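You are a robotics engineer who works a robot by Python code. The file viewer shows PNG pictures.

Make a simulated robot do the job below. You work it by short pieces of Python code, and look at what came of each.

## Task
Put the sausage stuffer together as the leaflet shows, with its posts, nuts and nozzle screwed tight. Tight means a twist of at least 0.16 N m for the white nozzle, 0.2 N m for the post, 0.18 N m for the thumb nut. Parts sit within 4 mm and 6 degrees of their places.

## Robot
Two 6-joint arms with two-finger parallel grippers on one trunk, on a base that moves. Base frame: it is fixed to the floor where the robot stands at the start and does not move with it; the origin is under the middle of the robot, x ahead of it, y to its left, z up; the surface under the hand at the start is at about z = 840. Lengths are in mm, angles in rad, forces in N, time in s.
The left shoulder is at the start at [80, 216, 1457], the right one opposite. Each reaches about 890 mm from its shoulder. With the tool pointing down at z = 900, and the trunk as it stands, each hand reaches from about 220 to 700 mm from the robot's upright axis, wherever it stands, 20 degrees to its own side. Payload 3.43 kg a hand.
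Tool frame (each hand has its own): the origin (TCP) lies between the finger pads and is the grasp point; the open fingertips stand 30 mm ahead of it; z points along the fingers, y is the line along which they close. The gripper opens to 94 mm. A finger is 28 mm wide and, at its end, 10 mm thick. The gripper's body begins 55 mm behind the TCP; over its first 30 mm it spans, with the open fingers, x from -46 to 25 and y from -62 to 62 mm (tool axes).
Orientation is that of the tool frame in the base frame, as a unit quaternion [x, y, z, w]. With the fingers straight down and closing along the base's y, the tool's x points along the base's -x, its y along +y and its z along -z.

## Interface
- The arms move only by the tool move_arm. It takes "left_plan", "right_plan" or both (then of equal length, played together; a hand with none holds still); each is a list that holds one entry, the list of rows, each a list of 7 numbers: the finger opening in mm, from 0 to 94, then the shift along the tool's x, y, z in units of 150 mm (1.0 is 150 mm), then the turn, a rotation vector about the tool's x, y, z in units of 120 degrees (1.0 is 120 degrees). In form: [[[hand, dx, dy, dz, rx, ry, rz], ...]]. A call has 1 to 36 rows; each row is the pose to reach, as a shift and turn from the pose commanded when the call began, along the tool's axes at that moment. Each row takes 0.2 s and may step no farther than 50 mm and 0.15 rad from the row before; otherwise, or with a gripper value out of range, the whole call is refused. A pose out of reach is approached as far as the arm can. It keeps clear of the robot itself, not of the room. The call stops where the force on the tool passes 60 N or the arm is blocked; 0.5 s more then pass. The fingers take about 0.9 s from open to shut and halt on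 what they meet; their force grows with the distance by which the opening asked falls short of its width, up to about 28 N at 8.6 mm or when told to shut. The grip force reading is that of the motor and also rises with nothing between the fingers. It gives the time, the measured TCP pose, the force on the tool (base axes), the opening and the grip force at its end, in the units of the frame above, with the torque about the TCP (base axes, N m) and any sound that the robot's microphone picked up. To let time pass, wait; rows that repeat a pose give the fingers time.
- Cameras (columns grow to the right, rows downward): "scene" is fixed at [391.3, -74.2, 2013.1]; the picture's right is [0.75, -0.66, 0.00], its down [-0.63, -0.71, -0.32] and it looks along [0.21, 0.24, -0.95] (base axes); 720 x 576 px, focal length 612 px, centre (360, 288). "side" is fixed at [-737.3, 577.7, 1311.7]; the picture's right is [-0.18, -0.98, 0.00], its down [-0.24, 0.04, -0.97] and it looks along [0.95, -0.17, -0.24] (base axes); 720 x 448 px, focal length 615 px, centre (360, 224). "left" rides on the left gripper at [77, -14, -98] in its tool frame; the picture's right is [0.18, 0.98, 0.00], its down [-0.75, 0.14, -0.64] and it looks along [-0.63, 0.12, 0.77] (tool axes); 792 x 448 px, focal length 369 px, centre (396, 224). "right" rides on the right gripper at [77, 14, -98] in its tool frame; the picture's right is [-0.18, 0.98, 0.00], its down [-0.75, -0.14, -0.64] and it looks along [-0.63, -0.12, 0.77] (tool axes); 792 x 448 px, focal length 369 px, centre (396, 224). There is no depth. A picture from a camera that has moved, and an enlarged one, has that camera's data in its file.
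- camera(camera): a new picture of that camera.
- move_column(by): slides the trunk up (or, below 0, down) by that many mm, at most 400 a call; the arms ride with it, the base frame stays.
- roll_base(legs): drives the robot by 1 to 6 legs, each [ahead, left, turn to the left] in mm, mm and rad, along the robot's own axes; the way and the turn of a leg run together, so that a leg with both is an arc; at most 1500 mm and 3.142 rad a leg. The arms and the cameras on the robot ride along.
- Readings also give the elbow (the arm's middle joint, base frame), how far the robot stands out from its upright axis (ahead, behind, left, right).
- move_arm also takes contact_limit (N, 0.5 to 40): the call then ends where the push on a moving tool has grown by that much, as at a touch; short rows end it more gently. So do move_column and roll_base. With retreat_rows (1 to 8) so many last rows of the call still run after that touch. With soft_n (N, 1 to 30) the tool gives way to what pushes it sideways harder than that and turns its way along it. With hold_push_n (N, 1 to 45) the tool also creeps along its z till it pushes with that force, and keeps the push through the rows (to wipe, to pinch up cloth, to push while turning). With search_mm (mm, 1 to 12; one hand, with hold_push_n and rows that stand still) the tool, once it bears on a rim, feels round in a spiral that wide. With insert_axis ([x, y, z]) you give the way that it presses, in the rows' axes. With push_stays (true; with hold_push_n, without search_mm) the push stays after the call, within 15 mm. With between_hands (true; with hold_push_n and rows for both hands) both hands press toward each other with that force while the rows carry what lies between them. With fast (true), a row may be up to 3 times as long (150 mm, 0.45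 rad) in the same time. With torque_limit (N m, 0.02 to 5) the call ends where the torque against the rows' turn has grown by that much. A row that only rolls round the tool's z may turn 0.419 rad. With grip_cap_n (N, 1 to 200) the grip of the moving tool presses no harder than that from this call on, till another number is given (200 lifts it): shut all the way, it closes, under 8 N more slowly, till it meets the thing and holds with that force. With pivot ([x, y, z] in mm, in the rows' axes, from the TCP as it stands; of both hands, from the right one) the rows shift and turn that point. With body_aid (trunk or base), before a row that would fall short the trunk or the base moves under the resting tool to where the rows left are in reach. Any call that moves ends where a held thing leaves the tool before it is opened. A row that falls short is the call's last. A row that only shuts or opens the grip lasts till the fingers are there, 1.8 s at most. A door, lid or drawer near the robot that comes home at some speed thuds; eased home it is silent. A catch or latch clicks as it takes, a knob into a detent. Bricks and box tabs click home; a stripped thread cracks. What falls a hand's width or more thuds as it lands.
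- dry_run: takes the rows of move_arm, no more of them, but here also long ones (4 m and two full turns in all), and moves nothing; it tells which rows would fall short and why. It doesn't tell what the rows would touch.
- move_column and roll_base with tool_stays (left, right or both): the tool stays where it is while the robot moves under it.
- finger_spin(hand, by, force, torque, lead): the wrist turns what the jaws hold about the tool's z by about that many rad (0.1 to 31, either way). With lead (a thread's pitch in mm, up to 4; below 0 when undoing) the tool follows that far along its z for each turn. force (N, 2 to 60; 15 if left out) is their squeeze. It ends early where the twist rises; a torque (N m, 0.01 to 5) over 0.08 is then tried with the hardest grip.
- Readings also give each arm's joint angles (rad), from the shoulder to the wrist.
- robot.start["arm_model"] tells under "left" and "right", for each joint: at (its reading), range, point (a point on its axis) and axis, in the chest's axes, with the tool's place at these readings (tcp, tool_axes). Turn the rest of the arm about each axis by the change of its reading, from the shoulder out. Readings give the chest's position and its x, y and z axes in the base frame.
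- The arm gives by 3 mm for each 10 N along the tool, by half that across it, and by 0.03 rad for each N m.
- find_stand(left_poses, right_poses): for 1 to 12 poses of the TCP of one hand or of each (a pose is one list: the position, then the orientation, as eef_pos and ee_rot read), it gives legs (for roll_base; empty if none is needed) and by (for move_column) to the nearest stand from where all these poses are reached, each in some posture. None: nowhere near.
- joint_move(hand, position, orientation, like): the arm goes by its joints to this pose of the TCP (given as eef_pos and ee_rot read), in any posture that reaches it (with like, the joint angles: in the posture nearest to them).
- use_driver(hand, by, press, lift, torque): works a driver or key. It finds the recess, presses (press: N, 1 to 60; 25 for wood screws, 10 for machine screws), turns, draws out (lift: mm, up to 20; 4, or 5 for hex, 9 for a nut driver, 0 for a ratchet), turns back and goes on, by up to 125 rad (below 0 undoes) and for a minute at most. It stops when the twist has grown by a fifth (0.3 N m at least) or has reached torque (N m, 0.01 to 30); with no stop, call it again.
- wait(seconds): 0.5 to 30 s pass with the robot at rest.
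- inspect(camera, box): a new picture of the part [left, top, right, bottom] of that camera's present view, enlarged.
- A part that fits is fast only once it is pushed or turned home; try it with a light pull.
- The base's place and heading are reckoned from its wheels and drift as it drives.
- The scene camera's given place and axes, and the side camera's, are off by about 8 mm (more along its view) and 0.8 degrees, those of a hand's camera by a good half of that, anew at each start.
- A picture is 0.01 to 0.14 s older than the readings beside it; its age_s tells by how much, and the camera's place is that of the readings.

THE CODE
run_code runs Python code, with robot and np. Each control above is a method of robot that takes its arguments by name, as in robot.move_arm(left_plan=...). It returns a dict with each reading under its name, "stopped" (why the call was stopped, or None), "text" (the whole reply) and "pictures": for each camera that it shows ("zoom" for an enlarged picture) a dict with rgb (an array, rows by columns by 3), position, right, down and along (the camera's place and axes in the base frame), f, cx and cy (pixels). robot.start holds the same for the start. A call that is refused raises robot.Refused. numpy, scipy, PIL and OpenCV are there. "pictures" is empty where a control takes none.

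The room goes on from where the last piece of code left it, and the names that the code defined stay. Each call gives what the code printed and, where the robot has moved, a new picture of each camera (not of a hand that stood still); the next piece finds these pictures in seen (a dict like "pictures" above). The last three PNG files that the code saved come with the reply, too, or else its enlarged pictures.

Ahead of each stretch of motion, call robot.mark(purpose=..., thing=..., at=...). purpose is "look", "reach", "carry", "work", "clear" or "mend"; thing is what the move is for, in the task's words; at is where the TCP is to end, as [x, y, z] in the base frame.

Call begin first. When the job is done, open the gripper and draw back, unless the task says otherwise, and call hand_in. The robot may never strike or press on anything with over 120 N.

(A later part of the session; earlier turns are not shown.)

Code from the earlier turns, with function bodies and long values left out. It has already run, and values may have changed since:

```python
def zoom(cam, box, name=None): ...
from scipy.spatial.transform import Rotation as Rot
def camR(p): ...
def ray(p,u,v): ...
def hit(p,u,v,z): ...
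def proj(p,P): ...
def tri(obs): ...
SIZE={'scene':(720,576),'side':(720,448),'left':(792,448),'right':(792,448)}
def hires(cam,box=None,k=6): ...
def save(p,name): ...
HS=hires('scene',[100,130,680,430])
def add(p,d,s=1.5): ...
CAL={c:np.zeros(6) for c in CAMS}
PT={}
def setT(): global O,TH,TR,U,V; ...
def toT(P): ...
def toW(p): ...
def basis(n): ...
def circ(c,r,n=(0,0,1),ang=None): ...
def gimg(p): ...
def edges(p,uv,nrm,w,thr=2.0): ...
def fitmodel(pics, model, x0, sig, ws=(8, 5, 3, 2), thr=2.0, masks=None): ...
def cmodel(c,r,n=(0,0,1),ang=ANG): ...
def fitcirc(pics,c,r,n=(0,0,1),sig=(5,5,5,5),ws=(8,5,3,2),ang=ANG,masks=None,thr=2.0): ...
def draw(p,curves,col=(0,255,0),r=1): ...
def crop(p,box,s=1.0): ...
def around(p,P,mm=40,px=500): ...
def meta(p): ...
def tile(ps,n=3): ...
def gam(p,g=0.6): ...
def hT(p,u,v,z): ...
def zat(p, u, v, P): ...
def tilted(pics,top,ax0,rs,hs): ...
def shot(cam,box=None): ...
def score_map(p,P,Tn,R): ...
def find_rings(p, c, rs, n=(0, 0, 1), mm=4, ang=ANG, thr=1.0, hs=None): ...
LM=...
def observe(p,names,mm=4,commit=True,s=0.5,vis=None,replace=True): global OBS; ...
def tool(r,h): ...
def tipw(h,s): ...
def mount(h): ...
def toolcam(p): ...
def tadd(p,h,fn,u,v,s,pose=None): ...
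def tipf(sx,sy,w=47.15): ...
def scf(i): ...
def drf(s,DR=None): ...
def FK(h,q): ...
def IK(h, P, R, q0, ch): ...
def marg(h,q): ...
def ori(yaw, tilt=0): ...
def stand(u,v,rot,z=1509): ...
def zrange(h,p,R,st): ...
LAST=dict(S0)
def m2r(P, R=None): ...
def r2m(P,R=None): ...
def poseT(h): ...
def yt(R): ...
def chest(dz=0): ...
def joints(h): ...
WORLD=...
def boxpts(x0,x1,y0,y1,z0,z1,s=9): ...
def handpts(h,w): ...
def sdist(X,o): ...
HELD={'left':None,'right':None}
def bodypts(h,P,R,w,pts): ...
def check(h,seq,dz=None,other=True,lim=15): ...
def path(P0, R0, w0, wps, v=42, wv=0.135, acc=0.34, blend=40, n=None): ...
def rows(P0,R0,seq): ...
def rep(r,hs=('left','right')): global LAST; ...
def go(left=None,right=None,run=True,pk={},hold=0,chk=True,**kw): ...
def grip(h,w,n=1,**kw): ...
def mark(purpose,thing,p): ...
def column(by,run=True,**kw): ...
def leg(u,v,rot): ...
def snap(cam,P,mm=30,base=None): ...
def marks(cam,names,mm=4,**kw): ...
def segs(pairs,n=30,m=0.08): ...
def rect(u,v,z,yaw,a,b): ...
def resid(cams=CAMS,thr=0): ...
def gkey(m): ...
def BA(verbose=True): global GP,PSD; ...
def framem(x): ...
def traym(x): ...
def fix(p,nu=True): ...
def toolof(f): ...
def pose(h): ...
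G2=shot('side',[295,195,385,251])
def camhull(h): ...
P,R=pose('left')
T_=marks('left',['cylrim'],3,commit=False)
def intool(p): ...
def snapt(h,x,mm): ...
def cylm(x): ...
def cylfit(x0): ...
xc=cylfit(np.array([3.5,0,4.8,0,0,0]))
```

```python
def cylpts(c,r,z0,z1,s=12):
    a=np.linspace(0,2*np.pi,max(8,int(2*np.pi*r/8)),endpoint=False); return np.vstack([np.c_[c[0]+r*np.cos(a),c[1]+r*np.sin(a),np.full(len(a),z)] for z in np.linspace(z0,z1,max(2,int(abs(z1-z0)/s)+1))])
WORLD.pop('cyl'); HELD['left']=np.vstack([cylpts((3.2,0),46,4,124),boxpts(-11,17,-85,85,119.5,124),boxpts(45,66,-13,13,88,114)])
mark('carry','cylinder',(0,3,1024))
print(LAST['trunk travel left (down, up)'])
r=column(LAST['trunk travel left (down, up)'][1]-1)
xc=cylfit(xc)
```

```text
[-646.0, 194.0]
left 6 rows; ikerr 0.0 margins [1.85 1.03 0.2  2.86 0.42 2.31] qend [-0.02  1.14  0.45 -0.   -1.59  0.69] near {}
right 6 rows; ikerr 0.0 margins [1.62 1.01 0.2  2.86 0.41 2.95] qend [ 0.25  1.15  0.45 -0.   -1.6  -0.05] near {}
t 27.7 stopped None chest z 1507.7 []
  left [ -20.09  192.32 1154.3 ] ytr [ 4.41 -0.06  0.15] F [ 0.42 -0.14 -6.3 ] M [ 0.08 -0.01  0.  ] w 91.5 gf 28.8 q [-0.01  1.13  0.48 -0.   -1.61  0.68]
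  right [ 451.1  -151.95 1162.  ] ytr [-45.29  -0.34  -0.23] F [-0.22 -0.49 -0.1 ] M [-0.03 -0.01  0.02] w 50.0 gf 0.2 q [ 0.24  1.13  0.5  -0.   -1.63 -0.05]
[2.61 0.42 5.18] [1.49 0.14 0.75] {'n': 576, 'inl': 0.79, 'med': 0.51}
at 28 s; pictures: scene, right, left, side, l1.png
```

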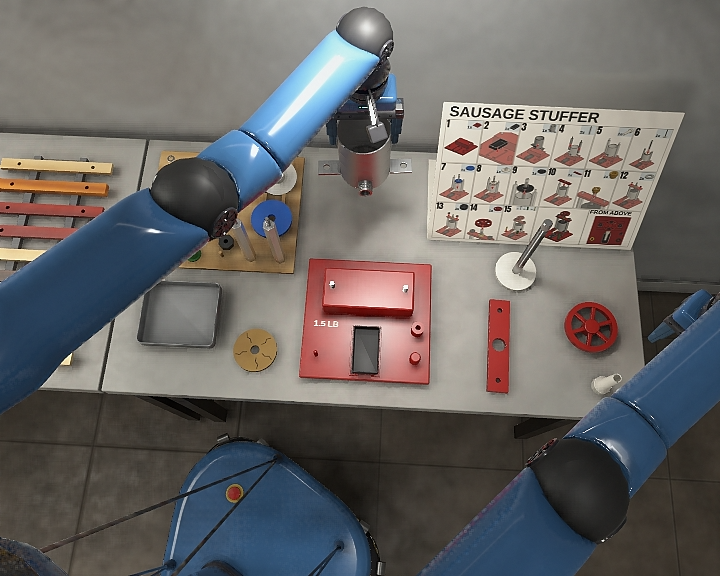

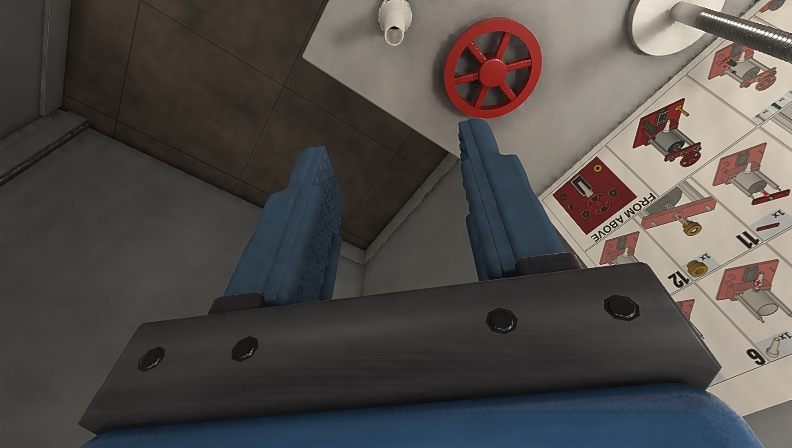

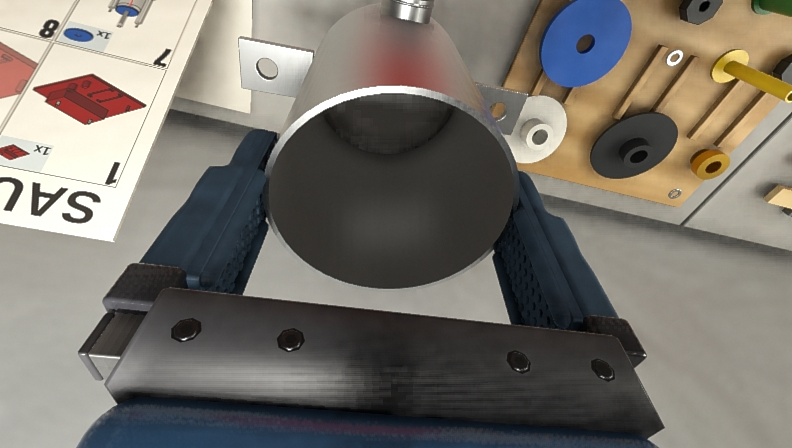

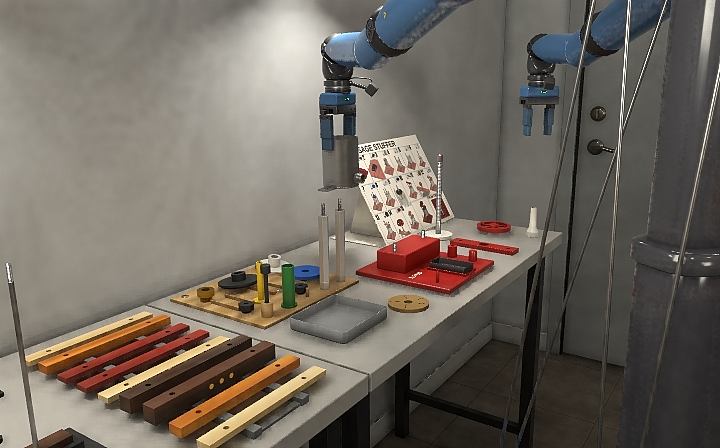

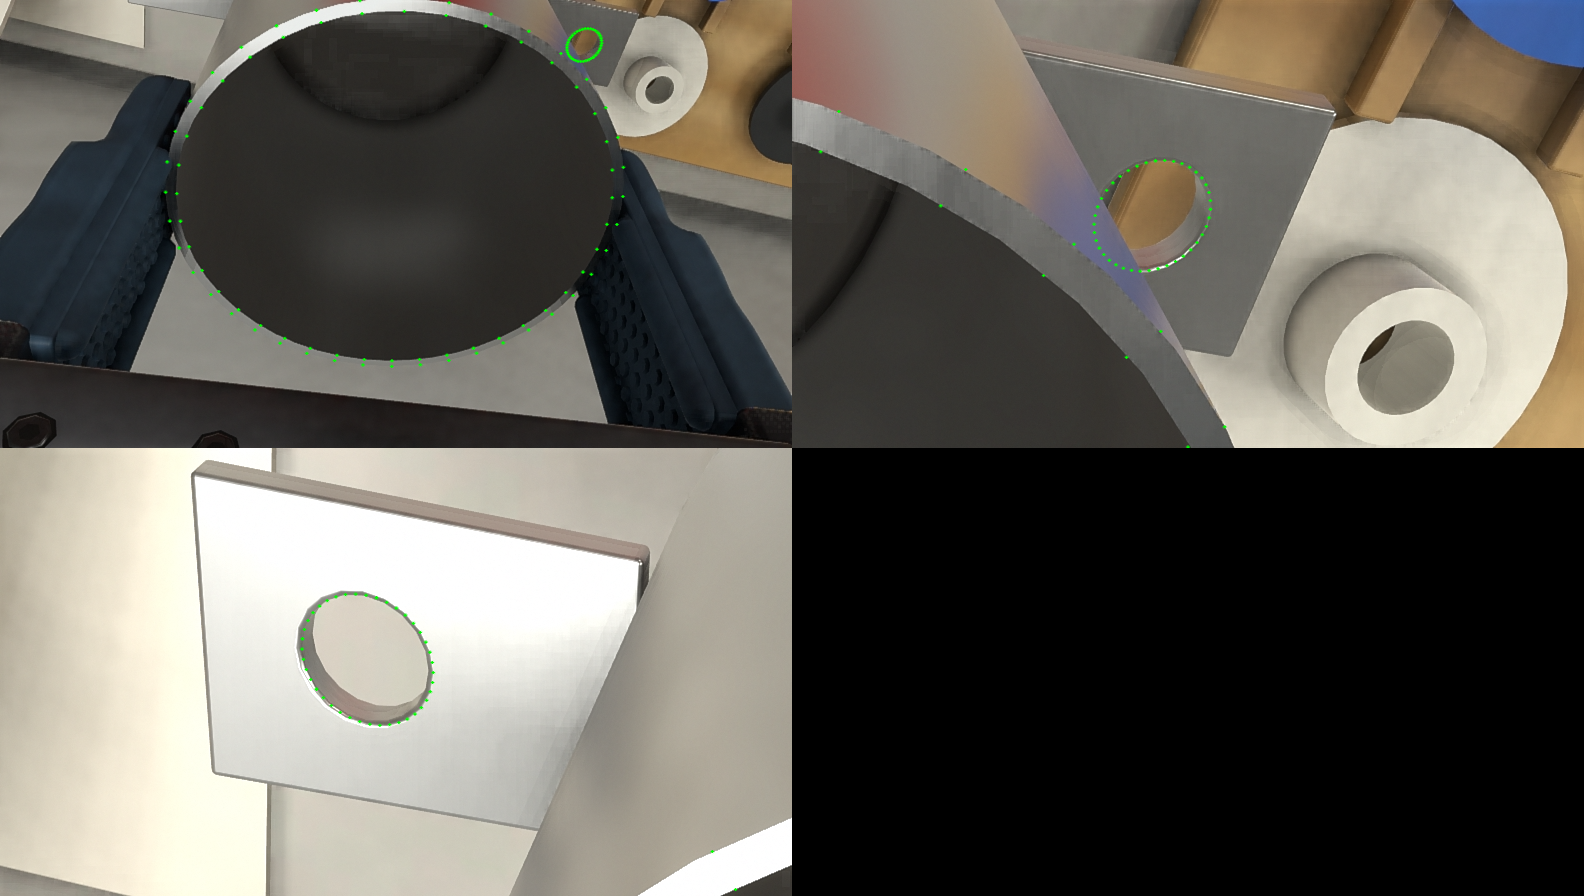

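```python
def place_pose(xh,p,Ro):
    Rt=Ro@Rot.from_rotvec(xh[3:6]).as_matrix().T; return toT(toW(p)-Rt@xh[:3]),Rt
p,Rt=place_pose(xc,(0,0,1048),ori(0)); print(p,yt(Rt))
r=go(left=[(p+[0,25,22],Rt,None),(p,None,None,15)],pk=dict(v=30,acc=0.22,blend=15))
xc=cylfit(xc)
```

```text
[   0.52    2.61 1053.17] [0.75 0.14 1.49]
left 13 rows; ikerr 0.0 margins [1.61 1.05 0.25 2.84 0.15 2.14] qend [-0.26  0.55  1.27 -0.02 -1.83  0.86] near {'studL': (10.9, 12), 'studR': (7.2, 12)}
t 30.8 stopped None chest z 1507.8 ["left joints allow a turn about the tool's z of: [3.84, -2.094]"]
  left [   1.17    2.24 1053.4 ] ytr [0.66 0.12 1.44] F [-1.06 -0.34 -7.1 ] M [ 0.05 -0.01  0.  ] w 91.5 gf 28.0 q [-0.26  0.55  1.28 -0.02 -1.83  0.86]
[2.58 0.4  5.27] [1.55 0.16 0.58] {'n': 597, 'inl': 0.79, 'med': 0.42}
at 31 s; pictures: scene, left, side, l1.png
```

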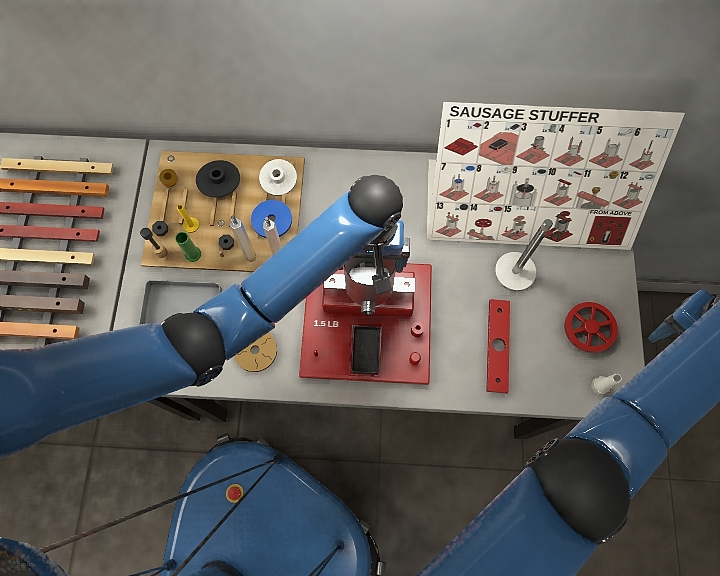

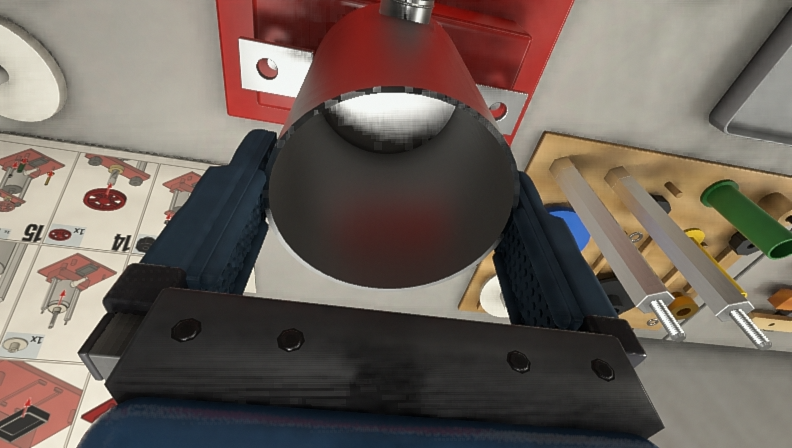

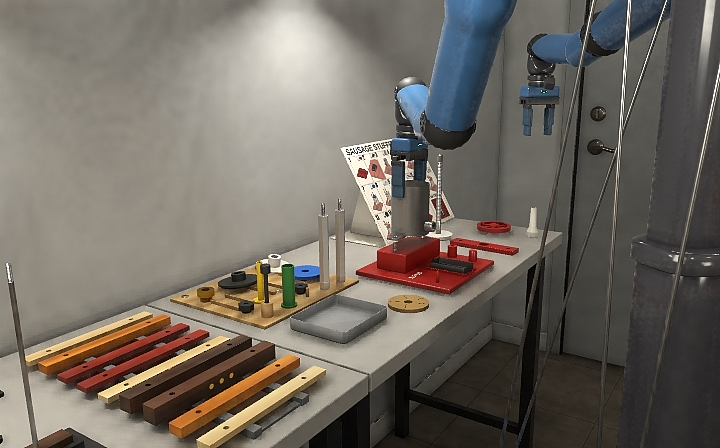

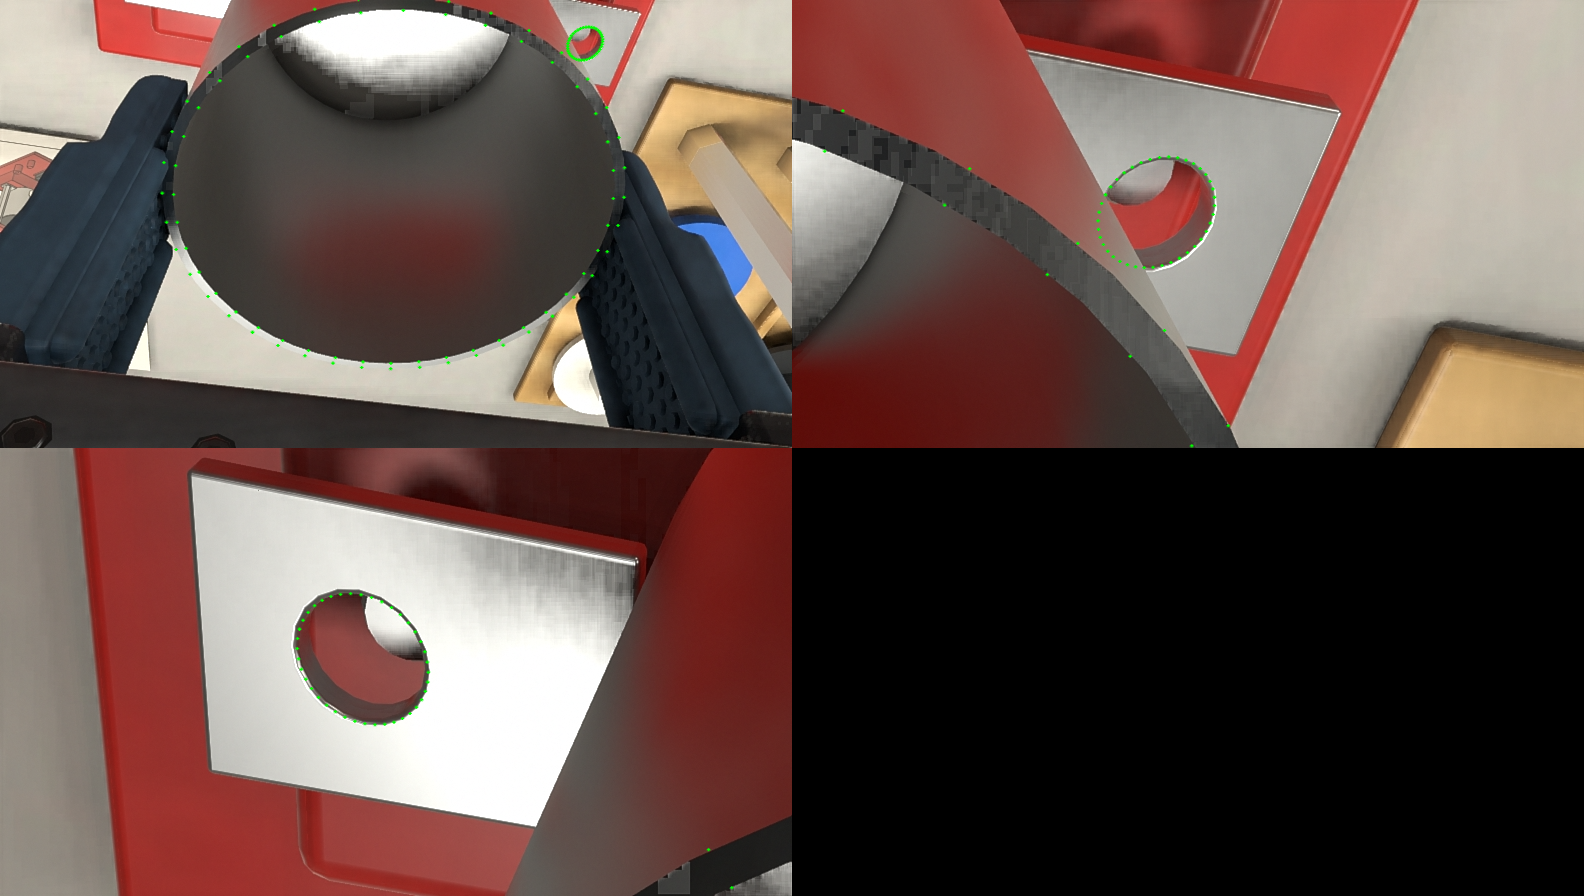

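```python
P,R=pose('left'); Rc=Rot.from_rotvec(xc[3:6]).as_matrix(); E=[P+R@(xc[:3]+Rc@[0,s*70,115.5]) for s in(1,-1)]; print('hand',[toT(e) for e in E])
s1=fix(snap('scene',toW([0,0,930]),85)); T_=[]
for e in E:
    uv,i,Pp=find_rings(s1,e,[6.05],mm=2); print(hT(s1,*uv,e[2]),i); T_.append(draw(around(s1,e,14,300),[Pp[::4]]))
for n,s in(('studL',1),('studR',-1)):
    f=fix(snap('left',PT[n],12)); T_.append(draw(around(f,PT[n],14,300),[circ(PT[n],4)[::4]]))
s2=fix(snap('side',toW([0,0,925]),40)); save(tile(T_,4),'l1.png'); save(draw(s2,[circ(e,6)[::6] for e in E]),'l2.png')
```

```text
hand [array([-69.31,  -1.31, 931.98]), array([ 70.68,  -0.87, 932.56])]
[-68.85  -0.35 931.98] {'n': 120, 'inl': 1.0, 'med': 0.22, 'q': 6.3, 'shift': array([ 0.53, -0.89]), 'scale': 2.7, 'ppm': 3.2}
[ 71.15  -0.33 932.56] {'n': 120, 'inl': 1.0, 'med': 0.15, 'q': 5.7, 'shift': array([ 0.48, -0.48]), 'scale': 2.8, 'ppm': 3.2}
at 31 s; pictures: l1.png, l2.png
```

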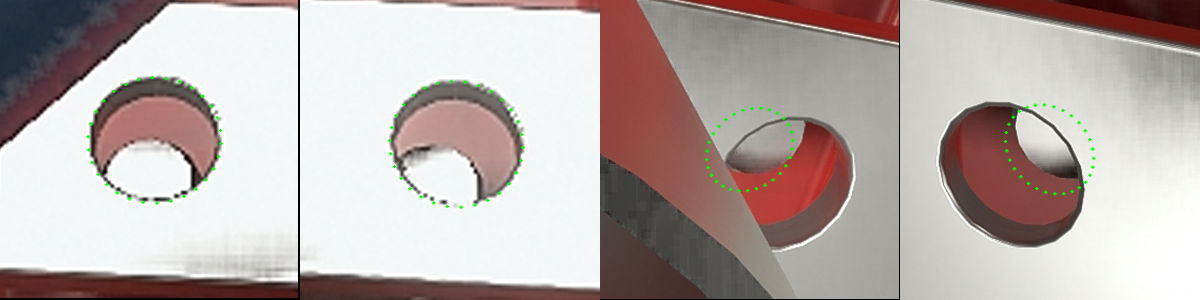

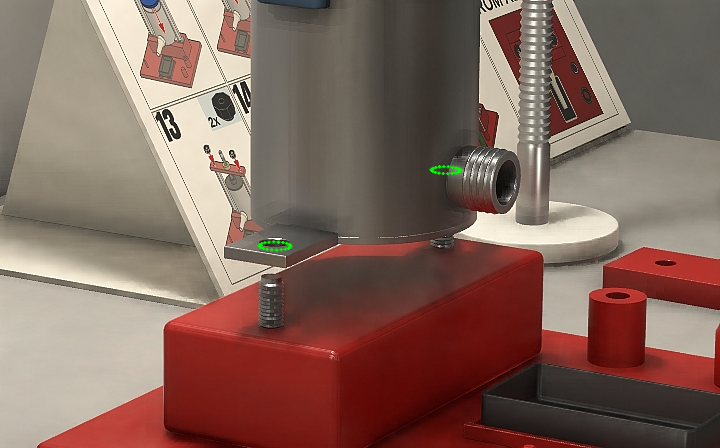

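```python
p0=toT(P); c=np.array([-1.05,0.5,0])
r=go(left=[(p0+c+[0,0,-4],None,None,5),(p0+c+[0,0,-32],None,None,5)],pk=dict(blend=2),contact_limit=7,chk=False)
s2=fix(snap('side',toW([0,0,925]),40)); save(s2,'l2.png')
```

```text
t 33.0 stopped stopped in row 7 (left hand): the force on the tool changed by as much as was asked; the commanded pose now lies on the row's line, as far along as the tool got chest z 1507.8 ["left joints allow a turn about the tool's z of: [3.84, -2.094]", "stopped in row 7 (left hand): the force on the tool changed by as much as was asked; the commanded pose now lies on the row's line, as far along as the tool got"]
  left [  -1.02    2.2  1025.6 ] ytr [0.66 0.12 1.44] F [ 0.64  0.35 -3.5 ] M [0.14 0.15 0.01] w 91.4 gf 27.2 q [-0.26  0.53  1.21 -0.02 -1.76  0.86]
at 33 s; pictures: scene, left, side, l2.png
```

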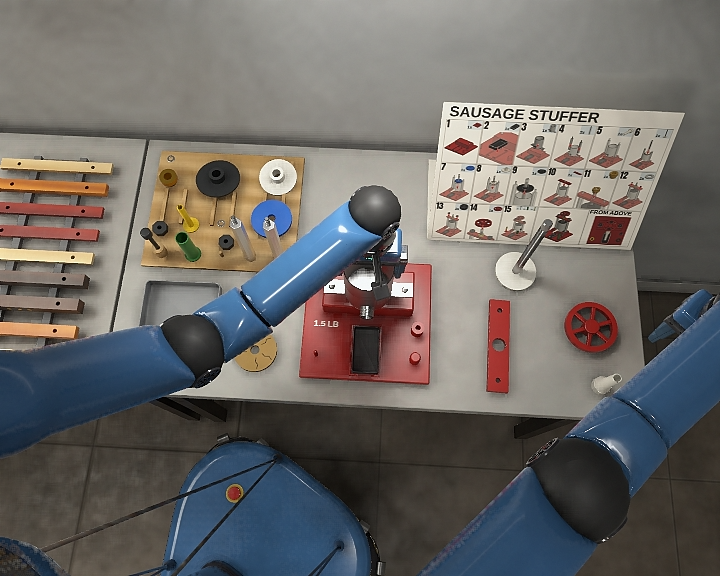

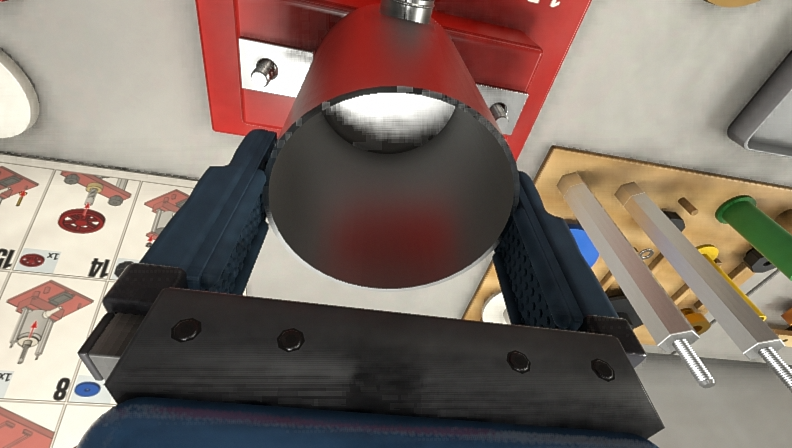

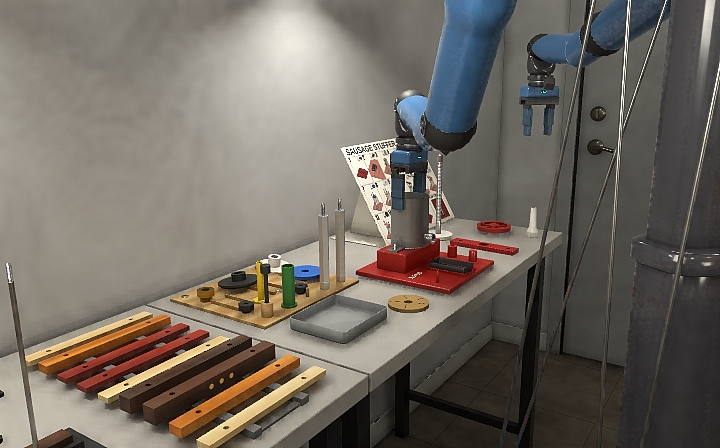

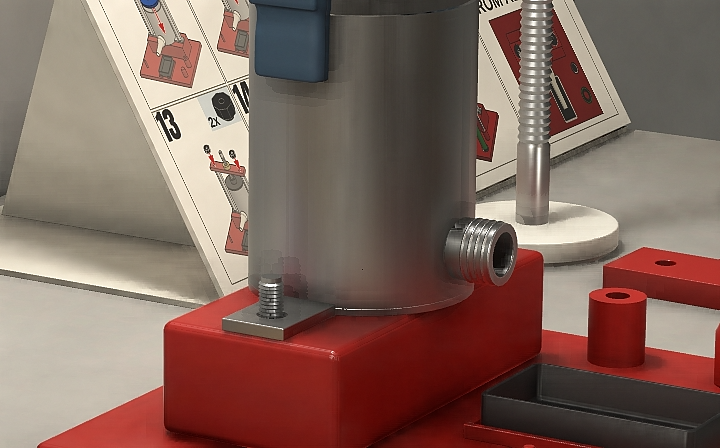

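```python
def hexv(c,af,yaw,n=6,Rm=None):
    a=np.radians(yaw+180/n+np.arange(n)*360/n); r=af/2/np.cos(np.pi/n); M=TR if Rm is None else Rm
    return np.asarray(c)+np.c_[r*np.cos(a),r*np.sin(a),0*a]@M.T
def polym(c,af,yaw,n=6,Rm=None,k=12):
    v=hexv(c,af,yaw,n,Rm); return segs([(v[i],v[(i+1)%n]) for i in range(n)],k,0.15)
def hexm(x): return polym(toW(x[:3]),x[3],x[4])
POST={}; T_=[]
for n,c,y0 in(('post1',(-245.3,73,1010.5),-8),('post2',(-184.7,71.6,1010.5),25)):
    ps=[fix(HS),fix(G2),fix(snap('left',toW(c),25))]; best=None
    for y in range(-30,30,10):
        x,i=fitmodel(ps[:2],hexm,list(c)+[20.5,y],[2,2,2,1,20],ws=(6,4,3,2),thr=1.5)
        if best is None or i['inl']*i['n']>best[1]['inl']*best[1]['n']: best=(x,i)
    print(n,*best); POST[n]=best[0]; T_+=[draw(around(p,toW(c),25,330),[hexm(best[0])[0]]) for p in ps]
save(tile(T_,3),'l1.png')
```

```text
post1 [-245.2    72.65 1010.69   19.5    -1.19] {'n': 144, 'inl': 0.86, 'med': 0.33}
post2 [-185.28   72.72 1010.75   19.55   -0.12] {'n': 144, 'inl': 0.82, 'med': 0.33}
at 33 s; pictures: l1.png
```

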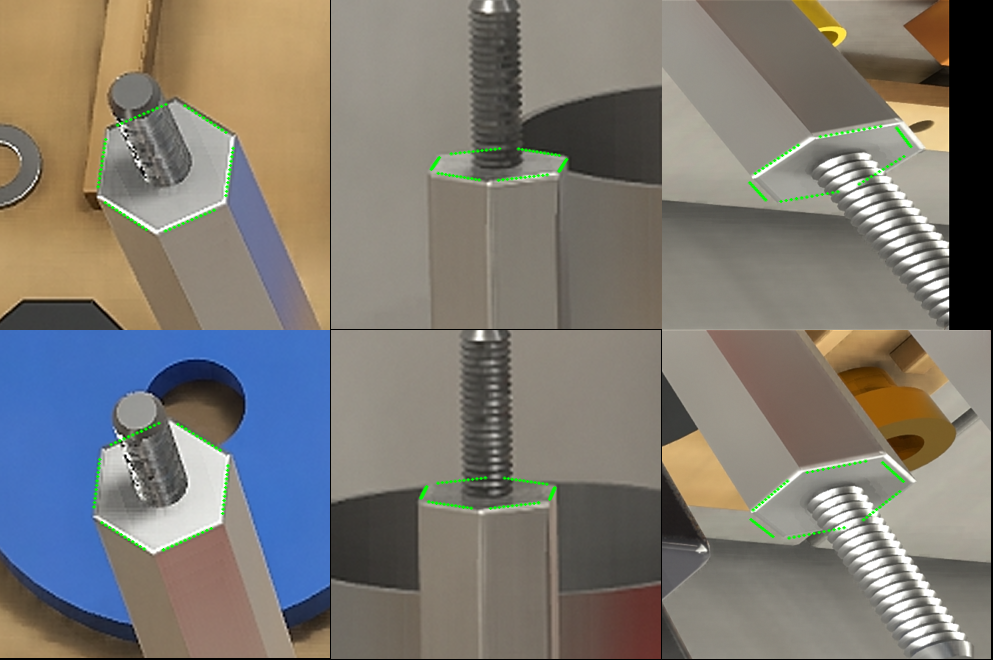

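```python
mark('clear','cylinder',(0,2,1065))
r=grip('left',94,1)
HELD['left']=None; WORLD['cyl']=('c',0,0,45.5,900,1019.8); WORLD['outlet']=('b',-13,13,-63,-40,910,936); WORLD['ears']=('b',-85,85,-14,14,900,904)
WORLD['post1']=('c',-245.2,72.7,11.6,845,1010.7); WORLD['post2']=('c',-185.2,72.7,11.6,845,1010.7); WORLD['ps1']=('c',-245.2,72.7,4,845,1037); WORLD['ps2']=('c',-185.2,72.7,4,845,1037)
P,R=poseT('left')
W=[(P+[0,0,32],None,94,14),(P+[-15,5,48],ori(-4),94),((-150,75,1072),ori(-55),70),((-185.2,72.7,1052),ori(-60),40,20)]
s=go(left=W,run=False,pk=dict(blend=14))
```

```text
t 34.0 stopped None chest z 1507.6 ["left joints allow a turn about the tool's z of: [3.84, -2.094]"]
  left [  -1.82    0.87 1024.9 ] ytr [0.66 0.12 1.44] F [ 0.14 -0.   -0.3 ] M [ 0.01 -0.    0.01] w 94.0 gf 0.0 q [-0.26  0.53  1.21 -0.02 -1.76  0.86]
left 14 rows; ikerr 0.0 margins [1.61 1.52 0.98 2.84 0.06 2.14] qend [ 0.13  0.37  1.56  0.   -1.92 -0.58] near {'cyl': (-0.8, 0), 'post2': (14.1, 13)}
every row is in reach
at 34 s; pictures: scene, side
```

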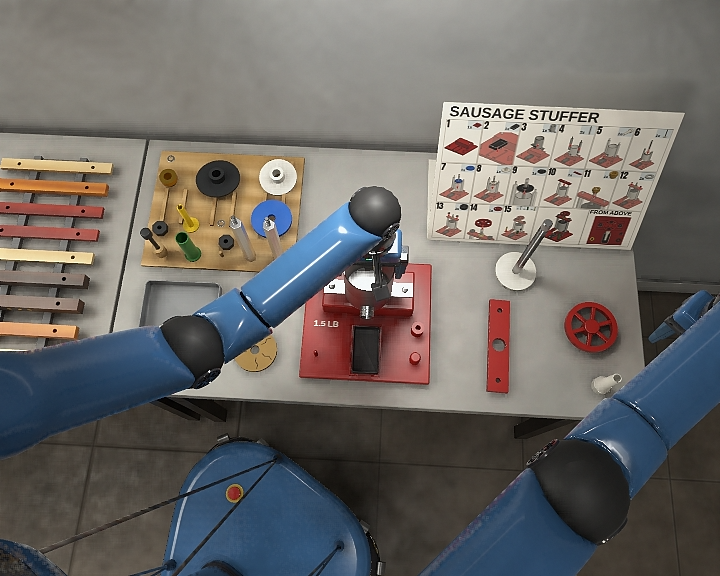

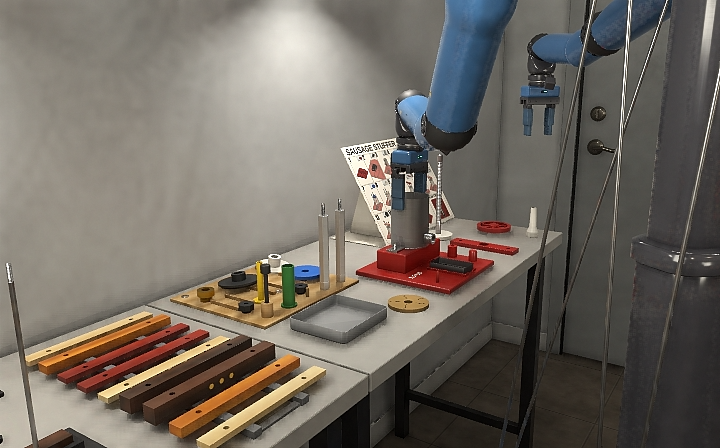

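```python
mark('reach','post',(-185.2,72.7,996))
r=go(left=W,pk=dict(blend=14),chk=False)
def hexin(h,c,yaw,af=20,n=6,mm=22,ws=(14,8,5,3,2),show='l1.png',sz=1.0):
    # hexagon top in the tool frame
    p=snapt(h,c,mm); m=lambda x:polym(x[:3],x[3],x[4],n,np.eye(3))
    s,q=score_map(p,*m(np.r_[c,af,yaw]),30); d=(np.asarray(c)-p['position'])@p['along']; uv=proj(p,np.asarray(c,float))+s; c=hit(p,*uv,c[2])
    x,i=fitmodel([p],m,np.r_[c,af,yaw],[2,2,sz,0.5,10],ws=(6,4,3,2),thr=1.5); print('hex',x,i); save(draw(p,[m(x)[0]]),show); return x
P,R=pose('left'); c=R.T@(toW([-185.2,72.7,1010.7])-P); print(toT(P),yt(R),c)
xh=hexin('left',c,30,19.6,sz=0.3)
```

```text
t 37.2 stopped None chest z 1507.6 ["left joints allow a turn about the tool's z of: [2.269, -3.491]"]
  left [-185.71   73.71 1053.4 ] ytr [-59.89  -0.1   -0.13] F [-0.64 -0.35  0.6 ] M [0.01 0.04 0.  ] w 40.3 gf 0.0 q [ 0.13  0.37  1.55  0.   -1.93 -0.58]
[-185.79   73.19 1052.38] [-59.88  -0.09  -0.1 ] [-0.33 -0.65 41.68]
hex [-0.82 -1.21 41.69 19.39 30.04] {'n': 68, 'inl': 0.82, 'med': 0.42}
at 37 s; pictures: scene, left, side, l1.png
```

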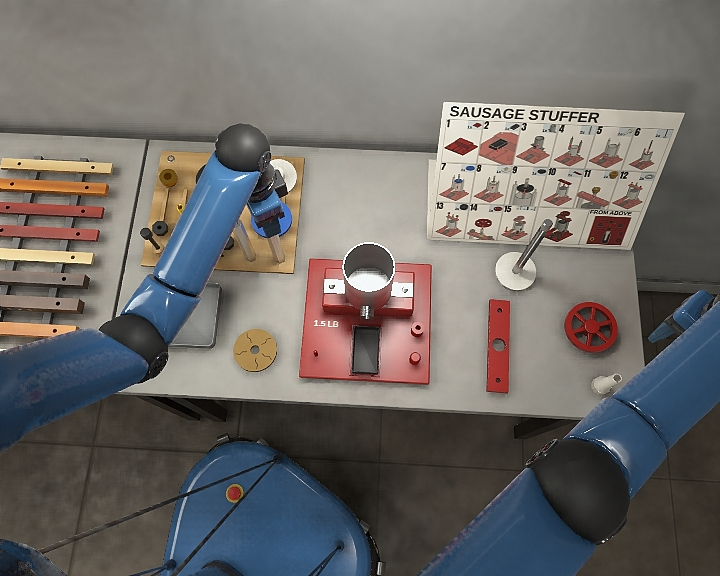

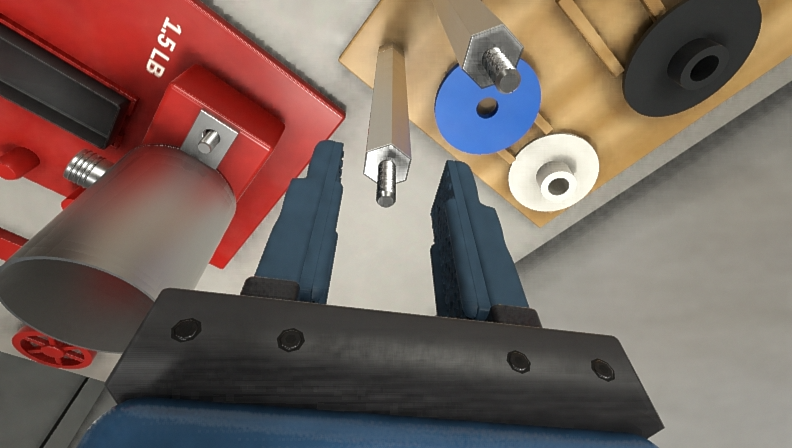

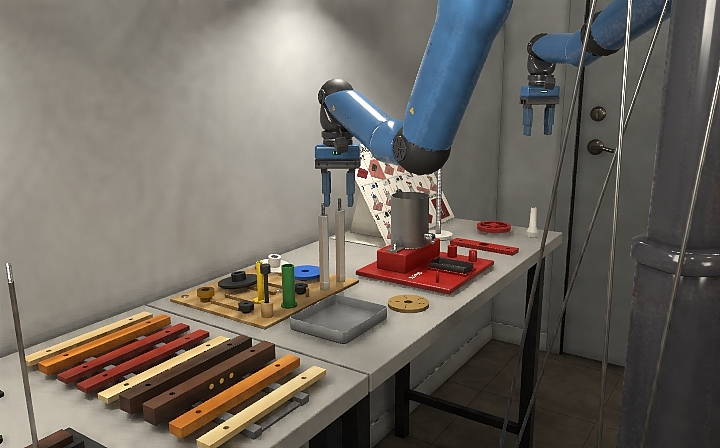

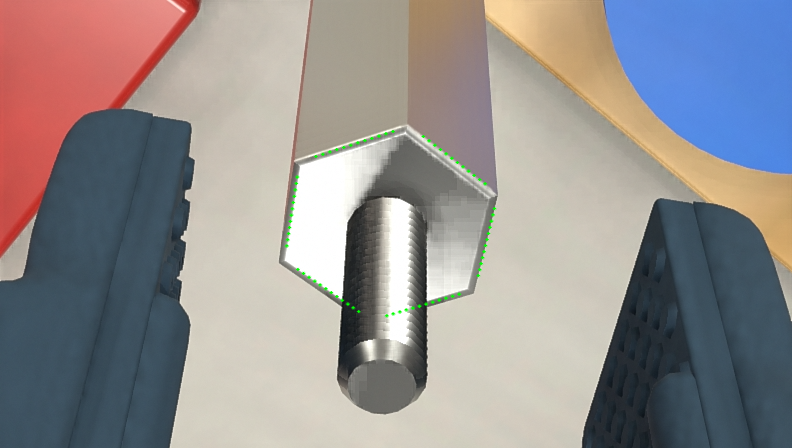

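```python
for n,c in(('ps1',(-245.2,72.7,1036.7)),('ps2',(-185.2,72.7,1036.7))): LM[n]=[2.85]; PT[n]=toW(c)
LM['cyl2']=[43.3,45.4]; PT['cyl2']=toW([0,0,1019.8])
T_=marks('left',['studL','blue','white','lid','ps2','ps1','cyl2'],3)
T_+=observe(HS,['ps1','ps2'],3)+marks('scene',['cyl2','studL','studR'],3,replace=False)+marks('side',['cyl2'],3)
save(tile(T_,7),'l2.png'); BA(); setT()
P,R=pose('left'); print(toT(P),yt(R)); 
for n in('ps2','ps1','cyl2'): print(n,toT(PT[n]),R.T@(PT[n]-P))
s1=fix(snap('scene',toW([0,0,904]),85))
for s in(-70,70):
    uv,i,Pp=find_rings(s1,toW([s,0,904.2]),[6.1],mm=2,ang=np.linspace(np.pi,2*np.pi,60)); print(hT(s1,*uv,904.2),i)
save(s1,'l1.png')
```

```text
left studL {'n': 120, 'inl': 0.99, 'med': 0.17, 'q': 3.7, 'shift': array([-0.91, -0.55]), 'scale': -1.5, 'ppm': 8.6} 
left blue {'n': 238, 'inl': 0.95, 'med': 0.21, 'q': 5.2, 'shift': array([-1.19, -0.18]), 'scale': -0.0, 'ppm': 4.2} 
left white {'n': 240, 'inl': 1.0, 'med': 0.12, 'q': 5.5, 'shift': array([-1.28, -0.17]), 'scale': 0.1, 'ppm': 6.8} 
left lid {'n': 240, 'inl': 0.97, 'med': 0.2, 'q': 3.0, 'shift': array([-1.33,  0.05]), 'scale': 0.3, 'ppm': 8.3} 
left ps2 {'n': 120, 'inl': 0.97, 'med': 0.26, 'q': 3.7, 'shift': array([-1.3 , -0.39]), 'scale': 3.2, 'ppm': 15.5} 
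left ps1 {'n': 120, 'inl': 0.97, 'med': 0.25, 'q': 2.7, 'shift': array([-1.55, -0.05]), 'scale': 3.0, 'ppm': 16.2} 
left cyl2 {'n': 171, 'inl': 0.88, 'med': 0.22, 'q': 2.2, 'shift': array([-1.3 , -1.91]), 'scale': -0.1, 'ppm': 4.0} 
scene ps1 {'n': 120, 'inl': 0.9, 'med': 0.2, 'q': 3.4, 'shift': array([ 0.08, -0.39]), 'scale': 6.7, 'ppm': 3.4} 
scene ps2 {'n': 120, 'inl': 0.91, 'med': 0.18, 'q': 4.8, 'shift': array([ 0.12, -0.39]), 'scale': 7.0, 'ppm': 3.4} 
scene cyl2 {'n': 210, 'inl': 1.0, 'med': 0.14, 'q': 6.4, 'shift': array([-1.03,  0.66]), 'scale': 0.2, 'ppm': 3.4} 
scene studL {'n': 100, 'inl': 1.0, 'med': 0.18, 'q': 4.3, 'shift': array([0.04, 0.13]), 'scale': -3.2, 'ppm': 3.2} 
scene studR {'n': 100, 'inl': 0.99, 'med': 0.17, 'q': 4.3, 'shift': array([-0.04,  0.18]), 'scale': -2.1, 'ppm': 3.2} 
side cyl2 {'n': 240, 'inl': 0.76, 'med': 0.44, 'q': 4.2, 'shift': array([0.31, 0.19]), 'scale': 0.1, 'ppm': 2.5} 
rms 0.33 bad []
left [-0.11  0.14  0.25] [ 1.86 -4.16 -6.07] +- [0.06 0.05 0.04] [0.16 0.21 0.36]
right [ 0.22 -0.38  0.07] [0.72 1.48 1.86] +- [0.06 0.05 0.04] [0.17 0.21 0.35]
drift 1 [ 1.04 -3.01] -0.28
nuis [('l', [0.01, -0.02, -0.04], [1.2, 0.6, -0.6]), ('r', [0.01, 0.02, -0.01], [-0.1, -1.0, 0.2]), ('r', [0.0, 0.08, 0.01], [-0.2, -0.5, -1.0])]
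[-186.63   73.9  1052.15] [-59.91  -0.09  -0.13]
ps2 [-185.12   72.95 1036.81] [-0.86 -1.54 15.34]
ps1 [-245.04   72.83 1037.19] [51.05 28.41 14.97]
cyl2 [  -1.06   -0.85 1019.79] [-123.12 -157.64   32.53]
[-71.01  -0.85 904.2 ] {'n': 60, 'inl': 1.0, 'med': 0.09, 'q': 8.8, 'shift': array([-1.07,  0.75]), 'scale': 0.5, 'ppm': 3.1}
[ 69.01  -0.72 904.2 ] {'n': 60, 'inl': 1.0, 'med': 0.17, 'q': 7.9, 'shift': array([-1.01,  0.63]), 'scale': 1.1, 'ppm': 3.1}
at 37 s; pictures: l2.png, l1.png
```

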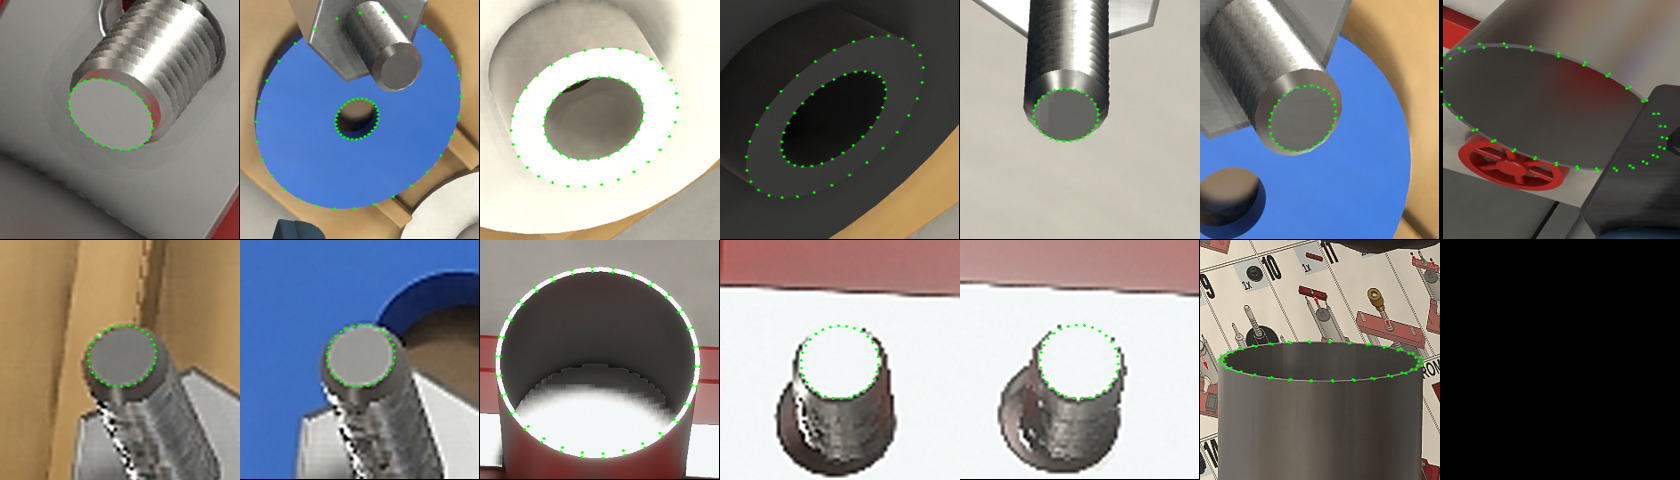

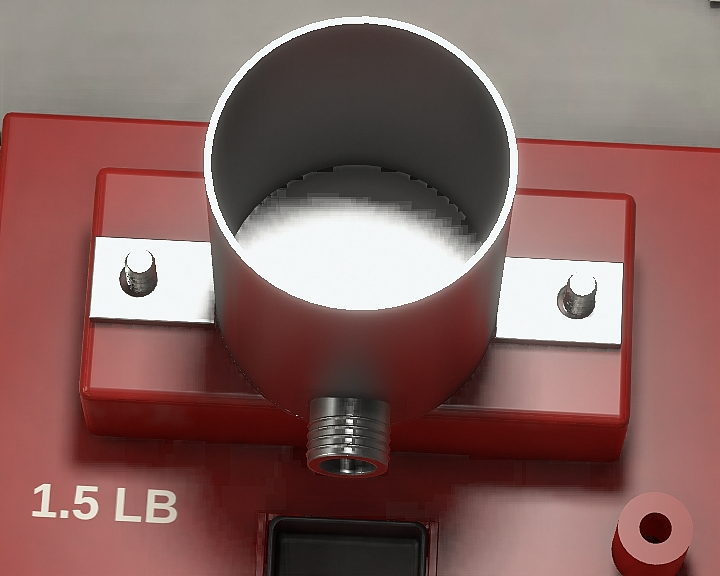

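```python
tg=toT(PT['ps2']); tg[2]=1010.7-15
r=go(left=[(tg,ori(-60),32,25)])
def ringin(h,c,rs,mm=12,n=(0,0,1),search=3,show=None,**kw):
    p=snapt(h,c,mm); uv,i,Pp=find_rings(p,np.array(c,float),rs,n,search,**kw); x=hit(p,*uv,c[2]); print('ring',x,i)
    if show: save(draw(p,[Pp[::3]]),show)
    return x
xh=hexin('left',(0,0,-15),30,19.5,sz=0.3)
```

```text
left 5 rows; ikerr 0.0 margins [1.73 1.49 1.02 2.86 0.1  2.42] qend [ 0.13  0.34  1.41  0.   -1.76 -0.58] near {'post2': (4.2, 4), 'ps2': (11.8, 4)}
t 38.7 stopped None chest z 1507.6 ["left joints allow a turn about the tool's z of: [2.269, -3.491]"]
  left [-184.14   74.52  995.8 ] ytr [-59.93   0.21   0.14] F [ 0.21 -0.36 -0.1 ] M [0.01 0.04 0.  ] w 32.3 gf 0.1 q [ 0.13  0.35  1.41  0.   -1.75 -0.58]
hex [ -0.58  -0.81 -15.02  20.12  30.  ] {'n': 58, 'inl': 0.79, 'med': 0.34}
at 39 s; pictures: scene, left, side, l1.png
```

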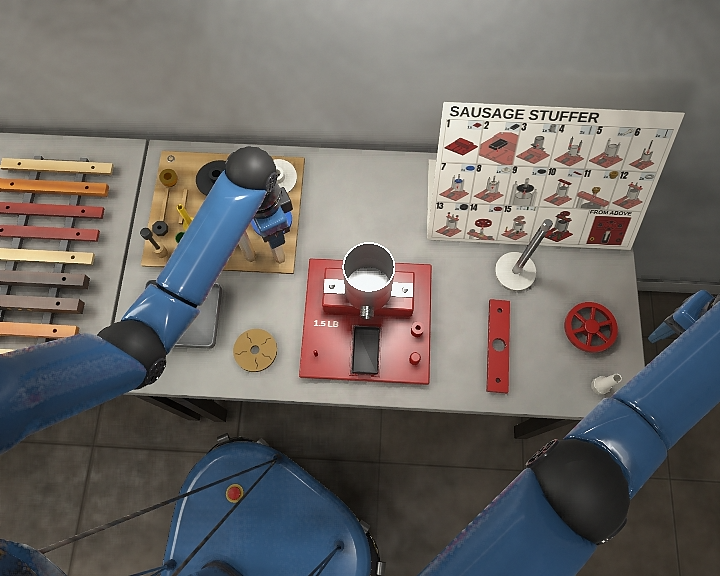

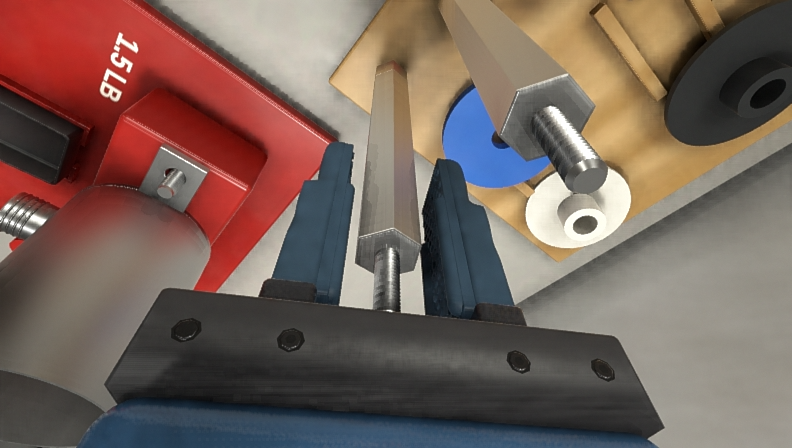

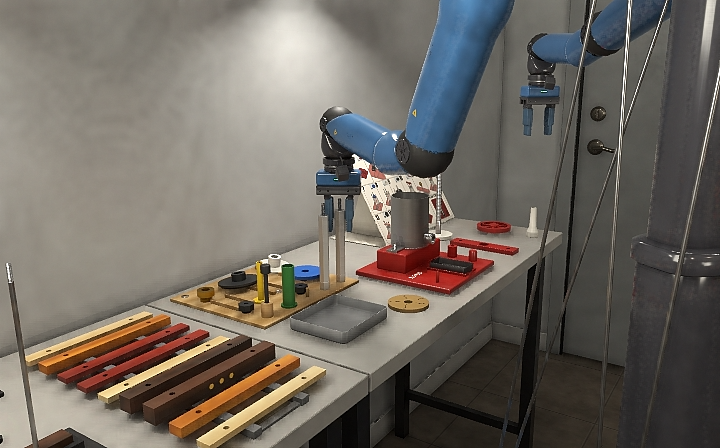

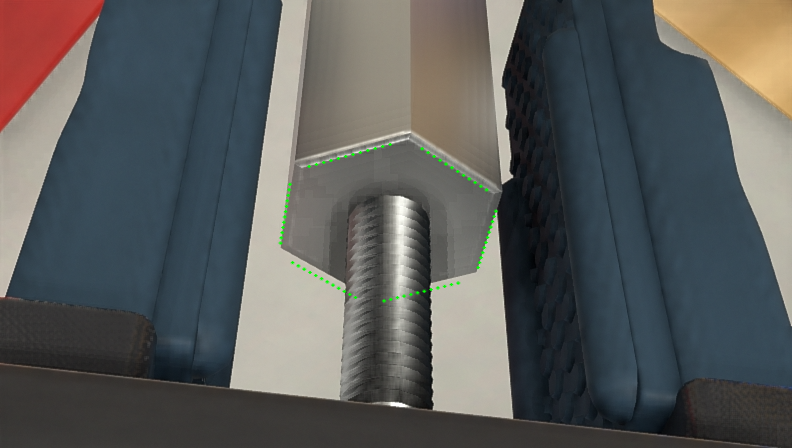

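```python
r=grip('left',8,1)
P,R=poseT('left')
WORLD.pop('post2'); WORLD.pop('ps2'); HELD['left']=cylpts((0,0),11.6,-15,151)
if 17<r['left_grip_width']<23:
    mark('carry','post',(70,0,1070))
    W=[(P+[0,0,45],None,None,18),((-140,85,1066),None,None),((30,88,1080),None,None),((75,45,1082),None,None),((70,0,1078),None,None,14)]
    r=go(left=W,pk=dict(blend=25,v=36))
```

```text
t 39.5 stopped None chest z 1507.6 ["left joints allow a turn about the tool's z of: [2.269, -3.491]"]
  left [-184.59   72.55  995.1 ] ytr [-59.93   0.21   0.14] F [-0.78 -0.63 -0.9 ] M [-0.02 -0.01 -0.01] w 19.5 gf 28.1 q [ 0.13  0.34  1.41  0.   -1.75 -0.58]
left 16 rows; ikerr 0.0 margins [1.54 1.32 0.57 2.86 0.11 2.42] qend [-0.33  0.72  1.05 -0.   -1.76 -0.12] near {'table': (10.9, 0), 'board': (4.2, 0), 'studR': (7.5, 14), 'cyl': (13.3, 15)}
t 43.2 stopped None chest z 1507.6 ["left joints allow a turn about the tool's z of: [2.793, -2.967]"]
  left [  72.21   -2.16 1080.2 ] ytr [-59.93   0.21   0.14] F [ 0.29  0.85 -1.1 ] M [-0.02  0.01  0.06] w 19.5 gf 28.2 q [-0.34  0.72  1.05 -0.   -1.76 -0.12]
at 43 s; pictures: scene, left, side
```

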